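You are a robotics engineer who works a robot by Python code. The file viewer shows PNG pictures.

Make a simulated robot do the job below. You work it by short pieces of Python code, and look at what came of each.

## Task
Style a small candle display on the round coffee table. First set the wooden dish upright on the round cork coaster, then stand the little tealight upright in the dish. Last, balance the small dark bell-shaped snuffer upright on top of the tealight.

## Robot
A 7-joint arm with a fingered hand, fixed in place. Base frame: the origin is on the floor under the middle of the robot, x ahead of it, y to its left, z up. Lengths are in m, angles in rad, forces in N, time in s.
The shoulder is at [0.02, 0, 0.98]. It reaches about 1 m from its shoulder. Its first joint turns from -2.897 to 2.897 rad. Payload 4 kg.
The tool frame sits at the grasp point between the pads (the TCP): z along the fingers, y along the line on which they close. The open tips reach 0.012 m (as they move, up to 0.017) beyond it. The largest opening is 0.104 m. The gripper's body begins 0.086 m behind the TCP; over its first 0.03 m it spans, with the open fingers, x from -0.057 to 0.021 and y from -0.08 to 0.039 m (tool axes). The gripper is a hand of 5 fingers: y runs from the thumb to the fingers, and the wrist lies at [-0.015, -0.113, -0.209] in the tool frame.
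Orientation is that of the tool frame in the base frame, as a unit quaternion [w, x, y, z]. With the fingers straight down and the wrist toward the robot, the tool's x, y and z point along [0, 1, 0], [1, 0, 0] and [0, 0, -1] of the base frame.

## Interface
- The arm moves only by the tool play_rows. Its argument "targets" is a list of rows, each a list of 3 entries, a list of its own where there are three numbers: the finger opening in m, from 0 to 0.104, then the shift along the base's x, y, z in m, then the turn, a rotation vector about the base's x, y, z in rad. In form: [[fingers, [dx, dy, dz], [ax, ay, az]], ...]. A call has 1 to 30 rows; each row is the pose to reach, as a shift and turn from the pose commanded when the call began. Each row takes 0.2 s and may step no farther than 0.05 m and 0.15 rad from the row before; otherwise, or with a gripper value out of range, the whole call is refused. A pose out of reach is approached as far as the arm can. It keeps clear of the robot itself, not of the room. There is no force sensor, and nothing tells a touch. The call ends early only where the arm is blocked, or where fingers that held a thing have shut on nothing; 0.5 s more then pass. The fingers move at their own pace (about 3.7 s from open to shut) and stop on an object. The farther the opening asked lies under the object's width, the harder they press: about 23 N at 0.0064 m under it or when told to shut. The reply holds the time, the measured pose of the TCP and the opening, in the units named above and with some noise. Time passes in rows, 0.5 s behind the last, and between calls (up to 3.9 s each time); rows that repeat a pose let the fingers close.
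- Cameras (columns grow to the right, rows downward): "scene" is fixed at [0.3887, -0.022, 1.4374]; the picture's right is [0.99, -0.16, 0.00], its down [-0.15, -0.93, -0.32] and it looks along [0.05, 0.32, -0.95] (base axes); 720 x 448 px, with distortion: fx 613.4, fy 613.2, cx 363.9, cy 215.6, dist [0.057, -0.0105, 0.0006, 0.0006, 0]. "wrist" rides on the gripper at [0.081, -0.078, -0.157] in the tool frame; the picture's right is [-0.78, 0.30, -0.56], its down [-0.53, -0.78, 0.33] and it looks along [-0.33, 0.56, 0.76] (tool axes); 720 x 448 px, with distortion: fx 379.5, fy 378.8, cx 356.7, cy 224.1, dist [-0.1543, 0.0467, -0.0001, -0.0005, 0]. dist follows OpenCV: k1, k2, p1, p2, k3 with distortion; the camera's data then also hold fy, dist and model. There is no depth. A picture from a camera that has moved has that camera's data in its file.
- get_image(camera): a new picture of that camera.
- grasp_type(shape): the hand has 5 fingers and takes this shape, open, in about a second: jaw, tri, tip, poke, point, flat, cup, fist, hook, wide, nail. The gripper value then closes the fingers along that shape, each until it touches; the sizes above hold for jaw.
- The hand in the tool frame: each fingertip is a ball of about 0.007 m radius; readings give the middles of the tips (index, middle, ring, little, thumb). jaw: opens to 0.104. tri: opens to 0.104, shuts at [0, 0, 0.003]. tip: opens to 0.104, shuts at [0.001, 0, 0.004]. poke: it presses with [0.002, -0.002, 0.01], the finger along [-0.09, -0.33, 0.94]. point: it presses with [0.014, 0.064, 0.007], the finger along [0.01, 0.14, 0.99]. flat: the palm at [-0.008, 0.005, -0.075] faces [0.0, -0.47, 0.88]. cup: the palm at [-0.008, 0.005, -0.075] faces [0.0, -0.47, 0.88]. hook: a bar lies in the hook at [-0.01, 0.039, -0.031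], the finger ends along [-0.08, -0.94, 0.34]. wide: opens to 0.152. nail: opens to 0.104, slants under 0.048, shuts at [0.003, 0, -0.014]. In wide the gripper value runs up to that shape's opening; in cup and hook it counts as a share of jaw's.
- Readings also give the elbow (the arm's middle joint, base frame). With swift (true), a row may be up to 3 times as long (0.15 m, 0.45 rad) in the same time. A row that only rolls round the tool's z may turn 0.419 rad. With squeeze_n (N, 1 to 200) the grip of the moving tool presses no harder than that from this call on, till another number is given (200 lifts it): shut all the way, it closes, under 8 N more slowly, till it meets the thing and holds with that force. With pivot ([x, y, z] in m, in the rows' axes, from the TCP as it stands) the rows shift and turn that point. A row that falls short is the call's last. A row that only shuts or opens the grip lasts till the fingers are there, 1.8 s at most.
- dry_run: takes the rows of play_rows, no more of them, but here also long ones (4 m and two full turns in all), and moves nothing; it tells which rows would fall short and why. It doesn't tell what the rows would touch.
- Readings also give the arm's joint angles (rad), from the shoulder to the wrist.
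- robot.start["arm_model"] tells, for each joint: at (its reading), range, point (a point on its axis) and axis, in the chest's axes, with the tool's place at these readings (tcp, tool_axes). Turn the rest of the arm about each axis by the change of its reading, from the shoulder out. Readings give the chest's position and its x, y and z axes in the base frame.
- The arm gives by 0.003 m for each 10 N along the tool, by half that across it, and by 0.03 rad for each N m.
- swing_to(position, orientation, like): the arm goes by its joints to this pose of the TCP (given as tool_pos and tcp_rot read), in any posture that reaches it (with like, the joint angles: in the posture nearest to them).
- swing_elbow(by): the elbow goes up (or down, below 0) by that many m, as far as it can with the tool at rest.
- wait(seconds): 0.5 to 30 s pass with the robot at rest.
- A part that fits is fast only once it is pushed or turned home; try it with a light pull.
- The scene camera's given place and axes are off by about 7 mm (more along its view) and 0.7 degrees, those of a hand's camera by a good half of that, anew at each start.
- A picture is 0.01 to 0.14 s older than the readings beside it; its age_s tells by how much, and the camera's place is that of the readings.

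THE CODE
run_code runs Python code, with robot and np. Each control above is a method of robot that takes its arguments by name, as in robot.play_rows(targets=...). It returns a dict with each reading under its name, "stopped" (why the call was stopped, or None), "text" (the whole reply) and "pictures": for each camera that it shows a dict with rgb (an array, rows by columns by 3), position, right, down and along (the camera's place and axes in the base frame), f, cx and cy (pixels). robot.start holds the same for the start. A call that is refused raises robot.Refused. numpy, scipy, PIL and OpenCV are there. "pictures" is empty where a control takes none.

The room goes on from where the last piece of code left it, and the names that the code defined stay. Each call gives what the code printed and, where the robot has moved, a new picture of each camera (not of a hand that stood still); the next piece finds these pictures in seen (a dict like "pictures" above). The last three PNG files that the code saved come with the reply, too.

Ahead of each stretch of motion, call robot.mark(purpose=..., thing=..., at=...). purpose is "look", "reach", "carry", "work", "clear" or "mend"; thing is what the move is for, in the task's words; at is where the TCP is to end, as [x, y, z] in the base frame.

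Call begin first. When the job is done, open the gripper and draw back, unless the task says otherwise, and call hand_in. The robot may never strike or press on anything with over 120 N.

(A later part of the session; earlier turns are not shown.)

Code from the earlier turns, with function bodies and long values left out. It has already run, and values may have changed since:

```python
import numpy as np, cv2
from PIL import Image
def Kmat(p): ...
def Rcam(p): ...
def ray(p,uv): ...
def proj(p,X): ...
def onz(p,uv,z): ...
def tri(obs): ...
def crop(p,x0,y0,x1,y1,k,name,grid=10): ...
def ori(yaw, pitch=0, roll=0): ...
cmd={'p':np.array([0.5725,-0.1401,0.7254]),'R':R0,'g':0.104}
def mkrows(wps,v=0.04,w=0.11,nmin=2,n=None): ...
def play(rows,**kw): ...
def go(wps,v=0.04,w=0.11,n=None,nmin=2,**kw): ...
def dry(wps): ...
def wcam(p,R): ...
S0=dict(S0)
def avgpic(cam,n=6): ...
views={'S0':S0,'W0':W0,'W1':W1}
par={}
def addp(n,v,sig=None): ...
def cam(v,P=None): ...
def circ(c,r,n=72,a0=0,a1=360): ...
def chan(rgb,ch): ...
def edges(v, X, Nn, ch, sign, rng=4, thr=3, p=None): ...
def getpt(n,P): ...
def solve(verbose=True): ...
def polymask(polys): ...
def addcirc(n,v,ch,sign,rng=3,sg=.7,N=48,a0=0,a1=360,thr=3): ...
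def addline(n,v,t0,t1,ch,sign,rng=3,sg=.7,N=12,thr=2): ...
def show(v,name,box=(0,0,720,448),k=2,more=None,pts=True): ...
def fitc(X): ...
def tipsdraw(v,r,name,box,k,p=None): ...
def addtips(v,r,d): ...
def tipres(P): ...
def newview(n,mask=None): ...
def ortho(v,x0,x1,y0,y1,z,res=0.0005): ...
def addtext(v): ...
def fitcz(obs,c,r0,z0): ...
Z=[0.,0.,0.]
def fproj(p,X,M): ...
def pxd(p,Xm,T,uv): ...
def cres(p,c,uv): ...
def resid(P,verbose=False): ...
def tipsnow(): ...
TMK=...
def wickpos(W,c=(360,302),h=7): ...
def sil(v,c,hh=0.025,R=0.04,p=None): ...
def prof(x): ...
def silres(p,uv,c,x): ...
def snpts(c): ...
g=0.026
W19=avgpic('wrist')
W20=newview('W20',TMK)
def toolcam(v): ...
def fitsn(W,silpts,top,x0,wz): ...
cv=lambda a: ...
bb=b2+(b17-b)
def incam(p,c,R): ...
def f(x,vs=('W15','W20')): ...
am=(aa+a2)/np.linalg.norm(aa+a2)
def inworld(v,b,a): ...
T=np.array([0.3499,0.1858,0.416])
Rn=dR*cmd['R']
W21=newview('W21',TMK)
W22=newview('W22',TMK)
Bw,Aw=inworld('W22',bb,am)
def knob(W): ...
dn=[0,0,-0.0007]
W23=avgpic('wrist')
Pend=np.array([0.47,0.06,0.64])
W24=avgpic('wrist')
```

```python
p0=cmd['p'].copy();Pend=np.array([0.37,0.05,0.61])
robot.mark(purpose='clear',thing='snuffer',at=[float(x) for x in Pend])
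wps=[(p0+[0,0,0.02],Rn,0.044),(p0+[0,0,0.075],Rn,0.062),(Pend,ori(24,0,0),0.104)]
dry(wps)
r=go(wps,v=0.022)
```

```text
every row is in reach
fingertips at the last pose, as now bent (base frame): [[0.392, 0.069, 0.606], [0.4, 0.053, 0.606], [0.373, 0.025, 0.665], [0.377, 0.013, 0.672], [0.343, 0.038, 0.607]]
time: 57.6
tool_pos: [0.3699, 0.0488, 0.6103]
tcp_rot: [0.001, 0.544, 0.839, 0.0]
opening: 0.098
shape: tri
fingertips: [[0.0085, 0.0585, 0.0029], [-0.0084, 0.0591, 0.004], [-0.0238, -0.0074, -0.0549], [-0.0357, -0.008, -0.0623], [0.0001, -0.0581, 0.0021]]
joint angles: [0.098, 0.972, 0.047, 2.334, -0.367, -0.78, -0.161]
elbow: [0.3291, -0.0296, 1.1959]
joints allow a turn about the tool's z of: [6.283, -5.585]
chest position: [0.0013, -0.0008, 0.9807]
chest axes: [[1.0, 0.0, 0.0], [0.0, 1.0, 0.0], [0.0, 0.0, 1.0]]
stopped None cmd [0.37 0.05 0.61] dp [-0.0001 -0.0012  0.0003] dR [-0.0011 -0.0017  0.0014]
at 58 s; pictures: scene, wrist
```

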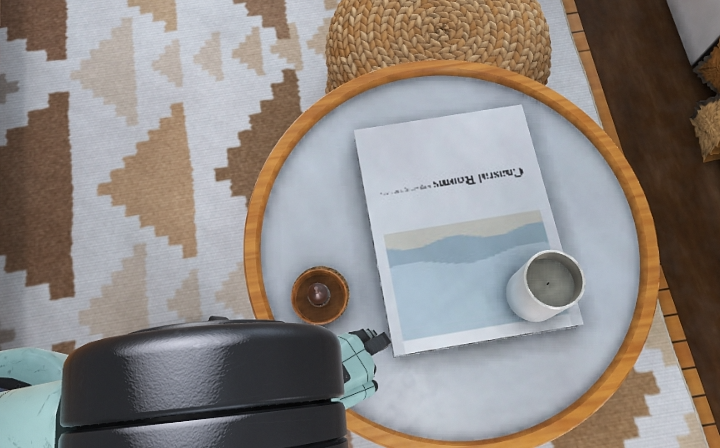

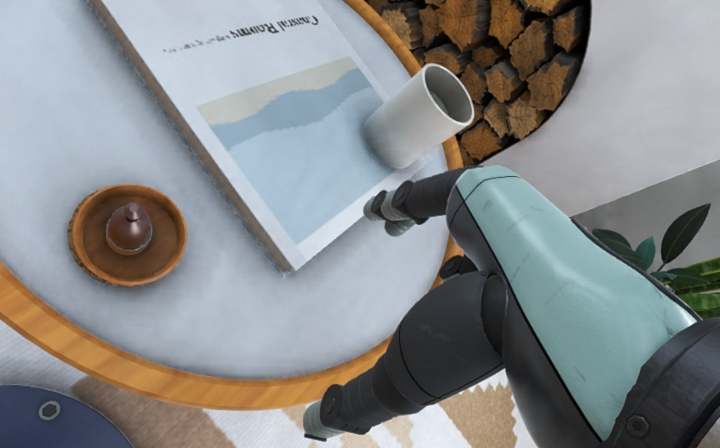

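```python
W25=avgpic('wrist');S25=avgpic('scene');views['W25']=W25;views['S25']=S25
crop(W25,55,170,200,300,7,'a.png',0);crop(S25,285,260,357,330,12,'b.png',0)
show('W25','c.png',(55,170,200,300),7,snpts([.3502,.1858,.4145]),False)
print(wickpos(S0,(547,283),4),wickpos(S25,(547,283),4))
```

```text
[547.4178 283.2291] [547.4316 283.2139]
at 58 s; pictures: a.png, b.png, c.png
```

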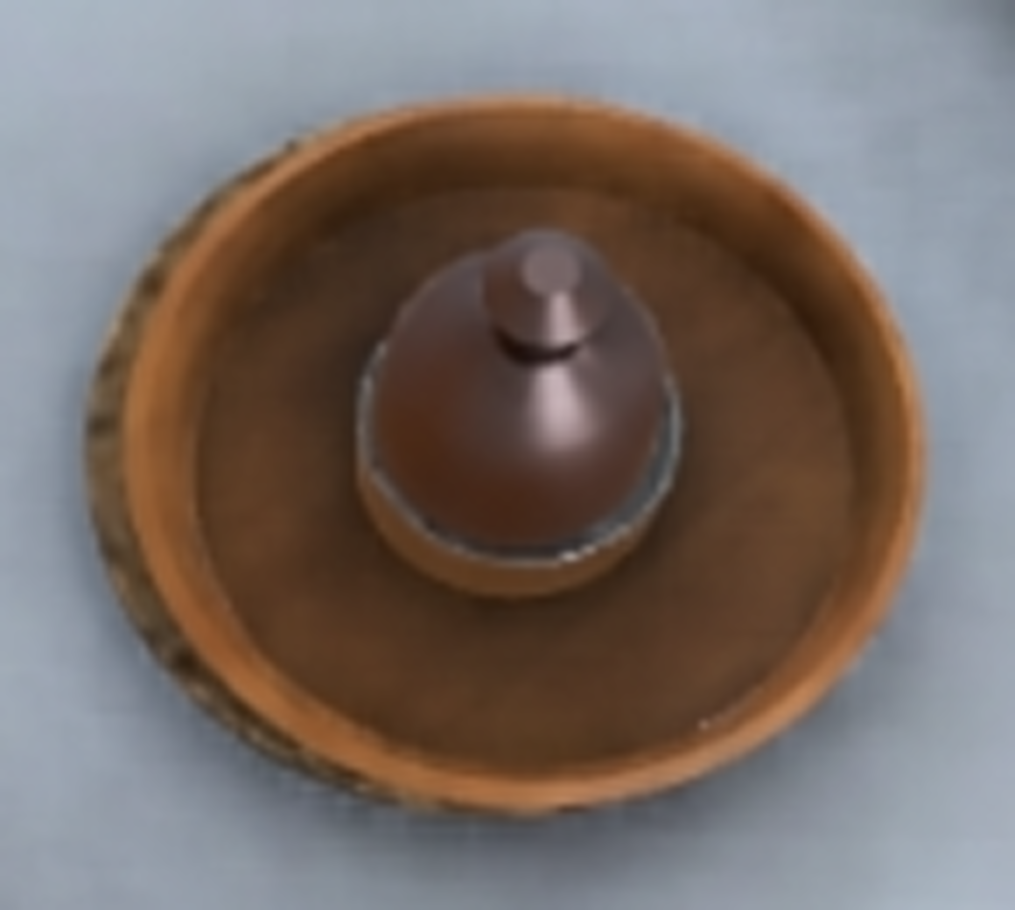

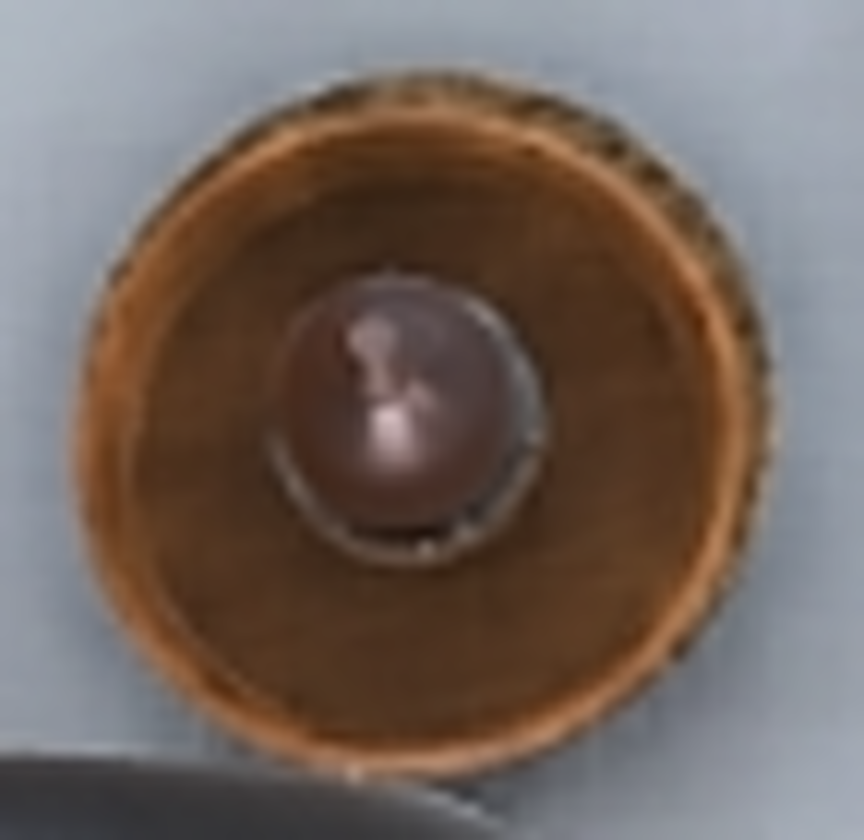

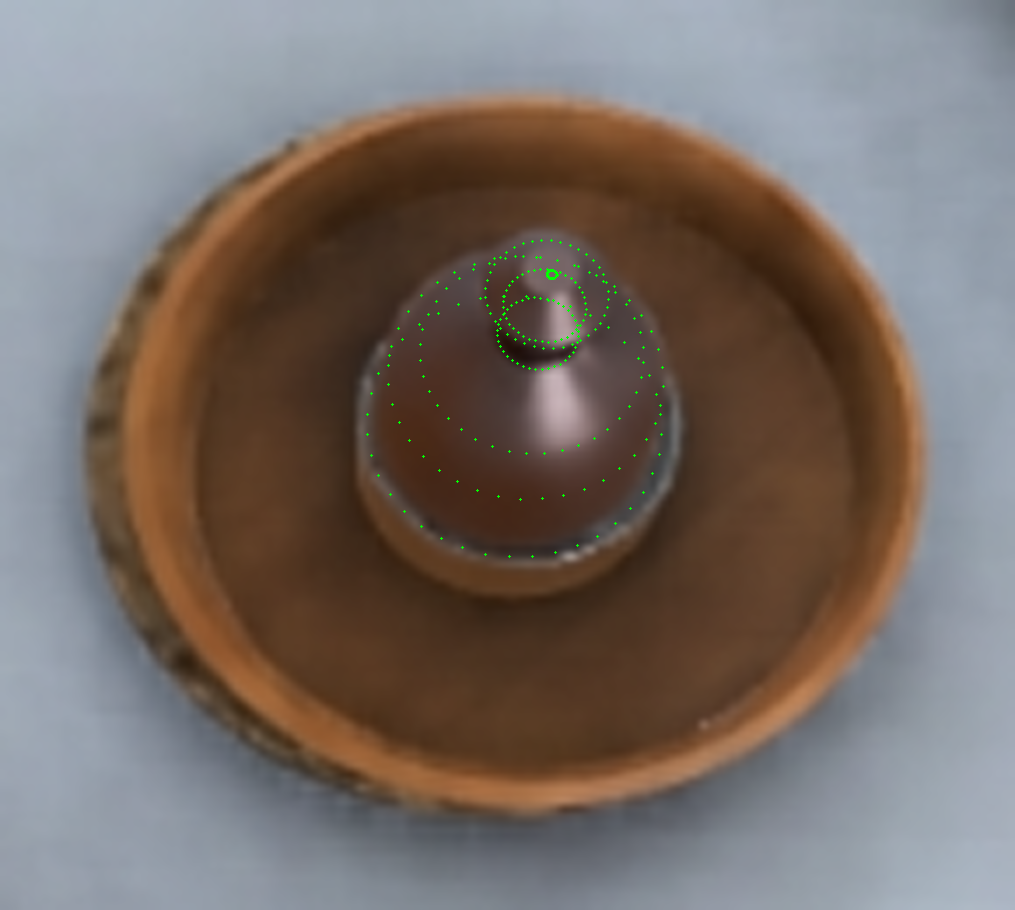

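Request:
hand_in()

```text
Handed in.
```

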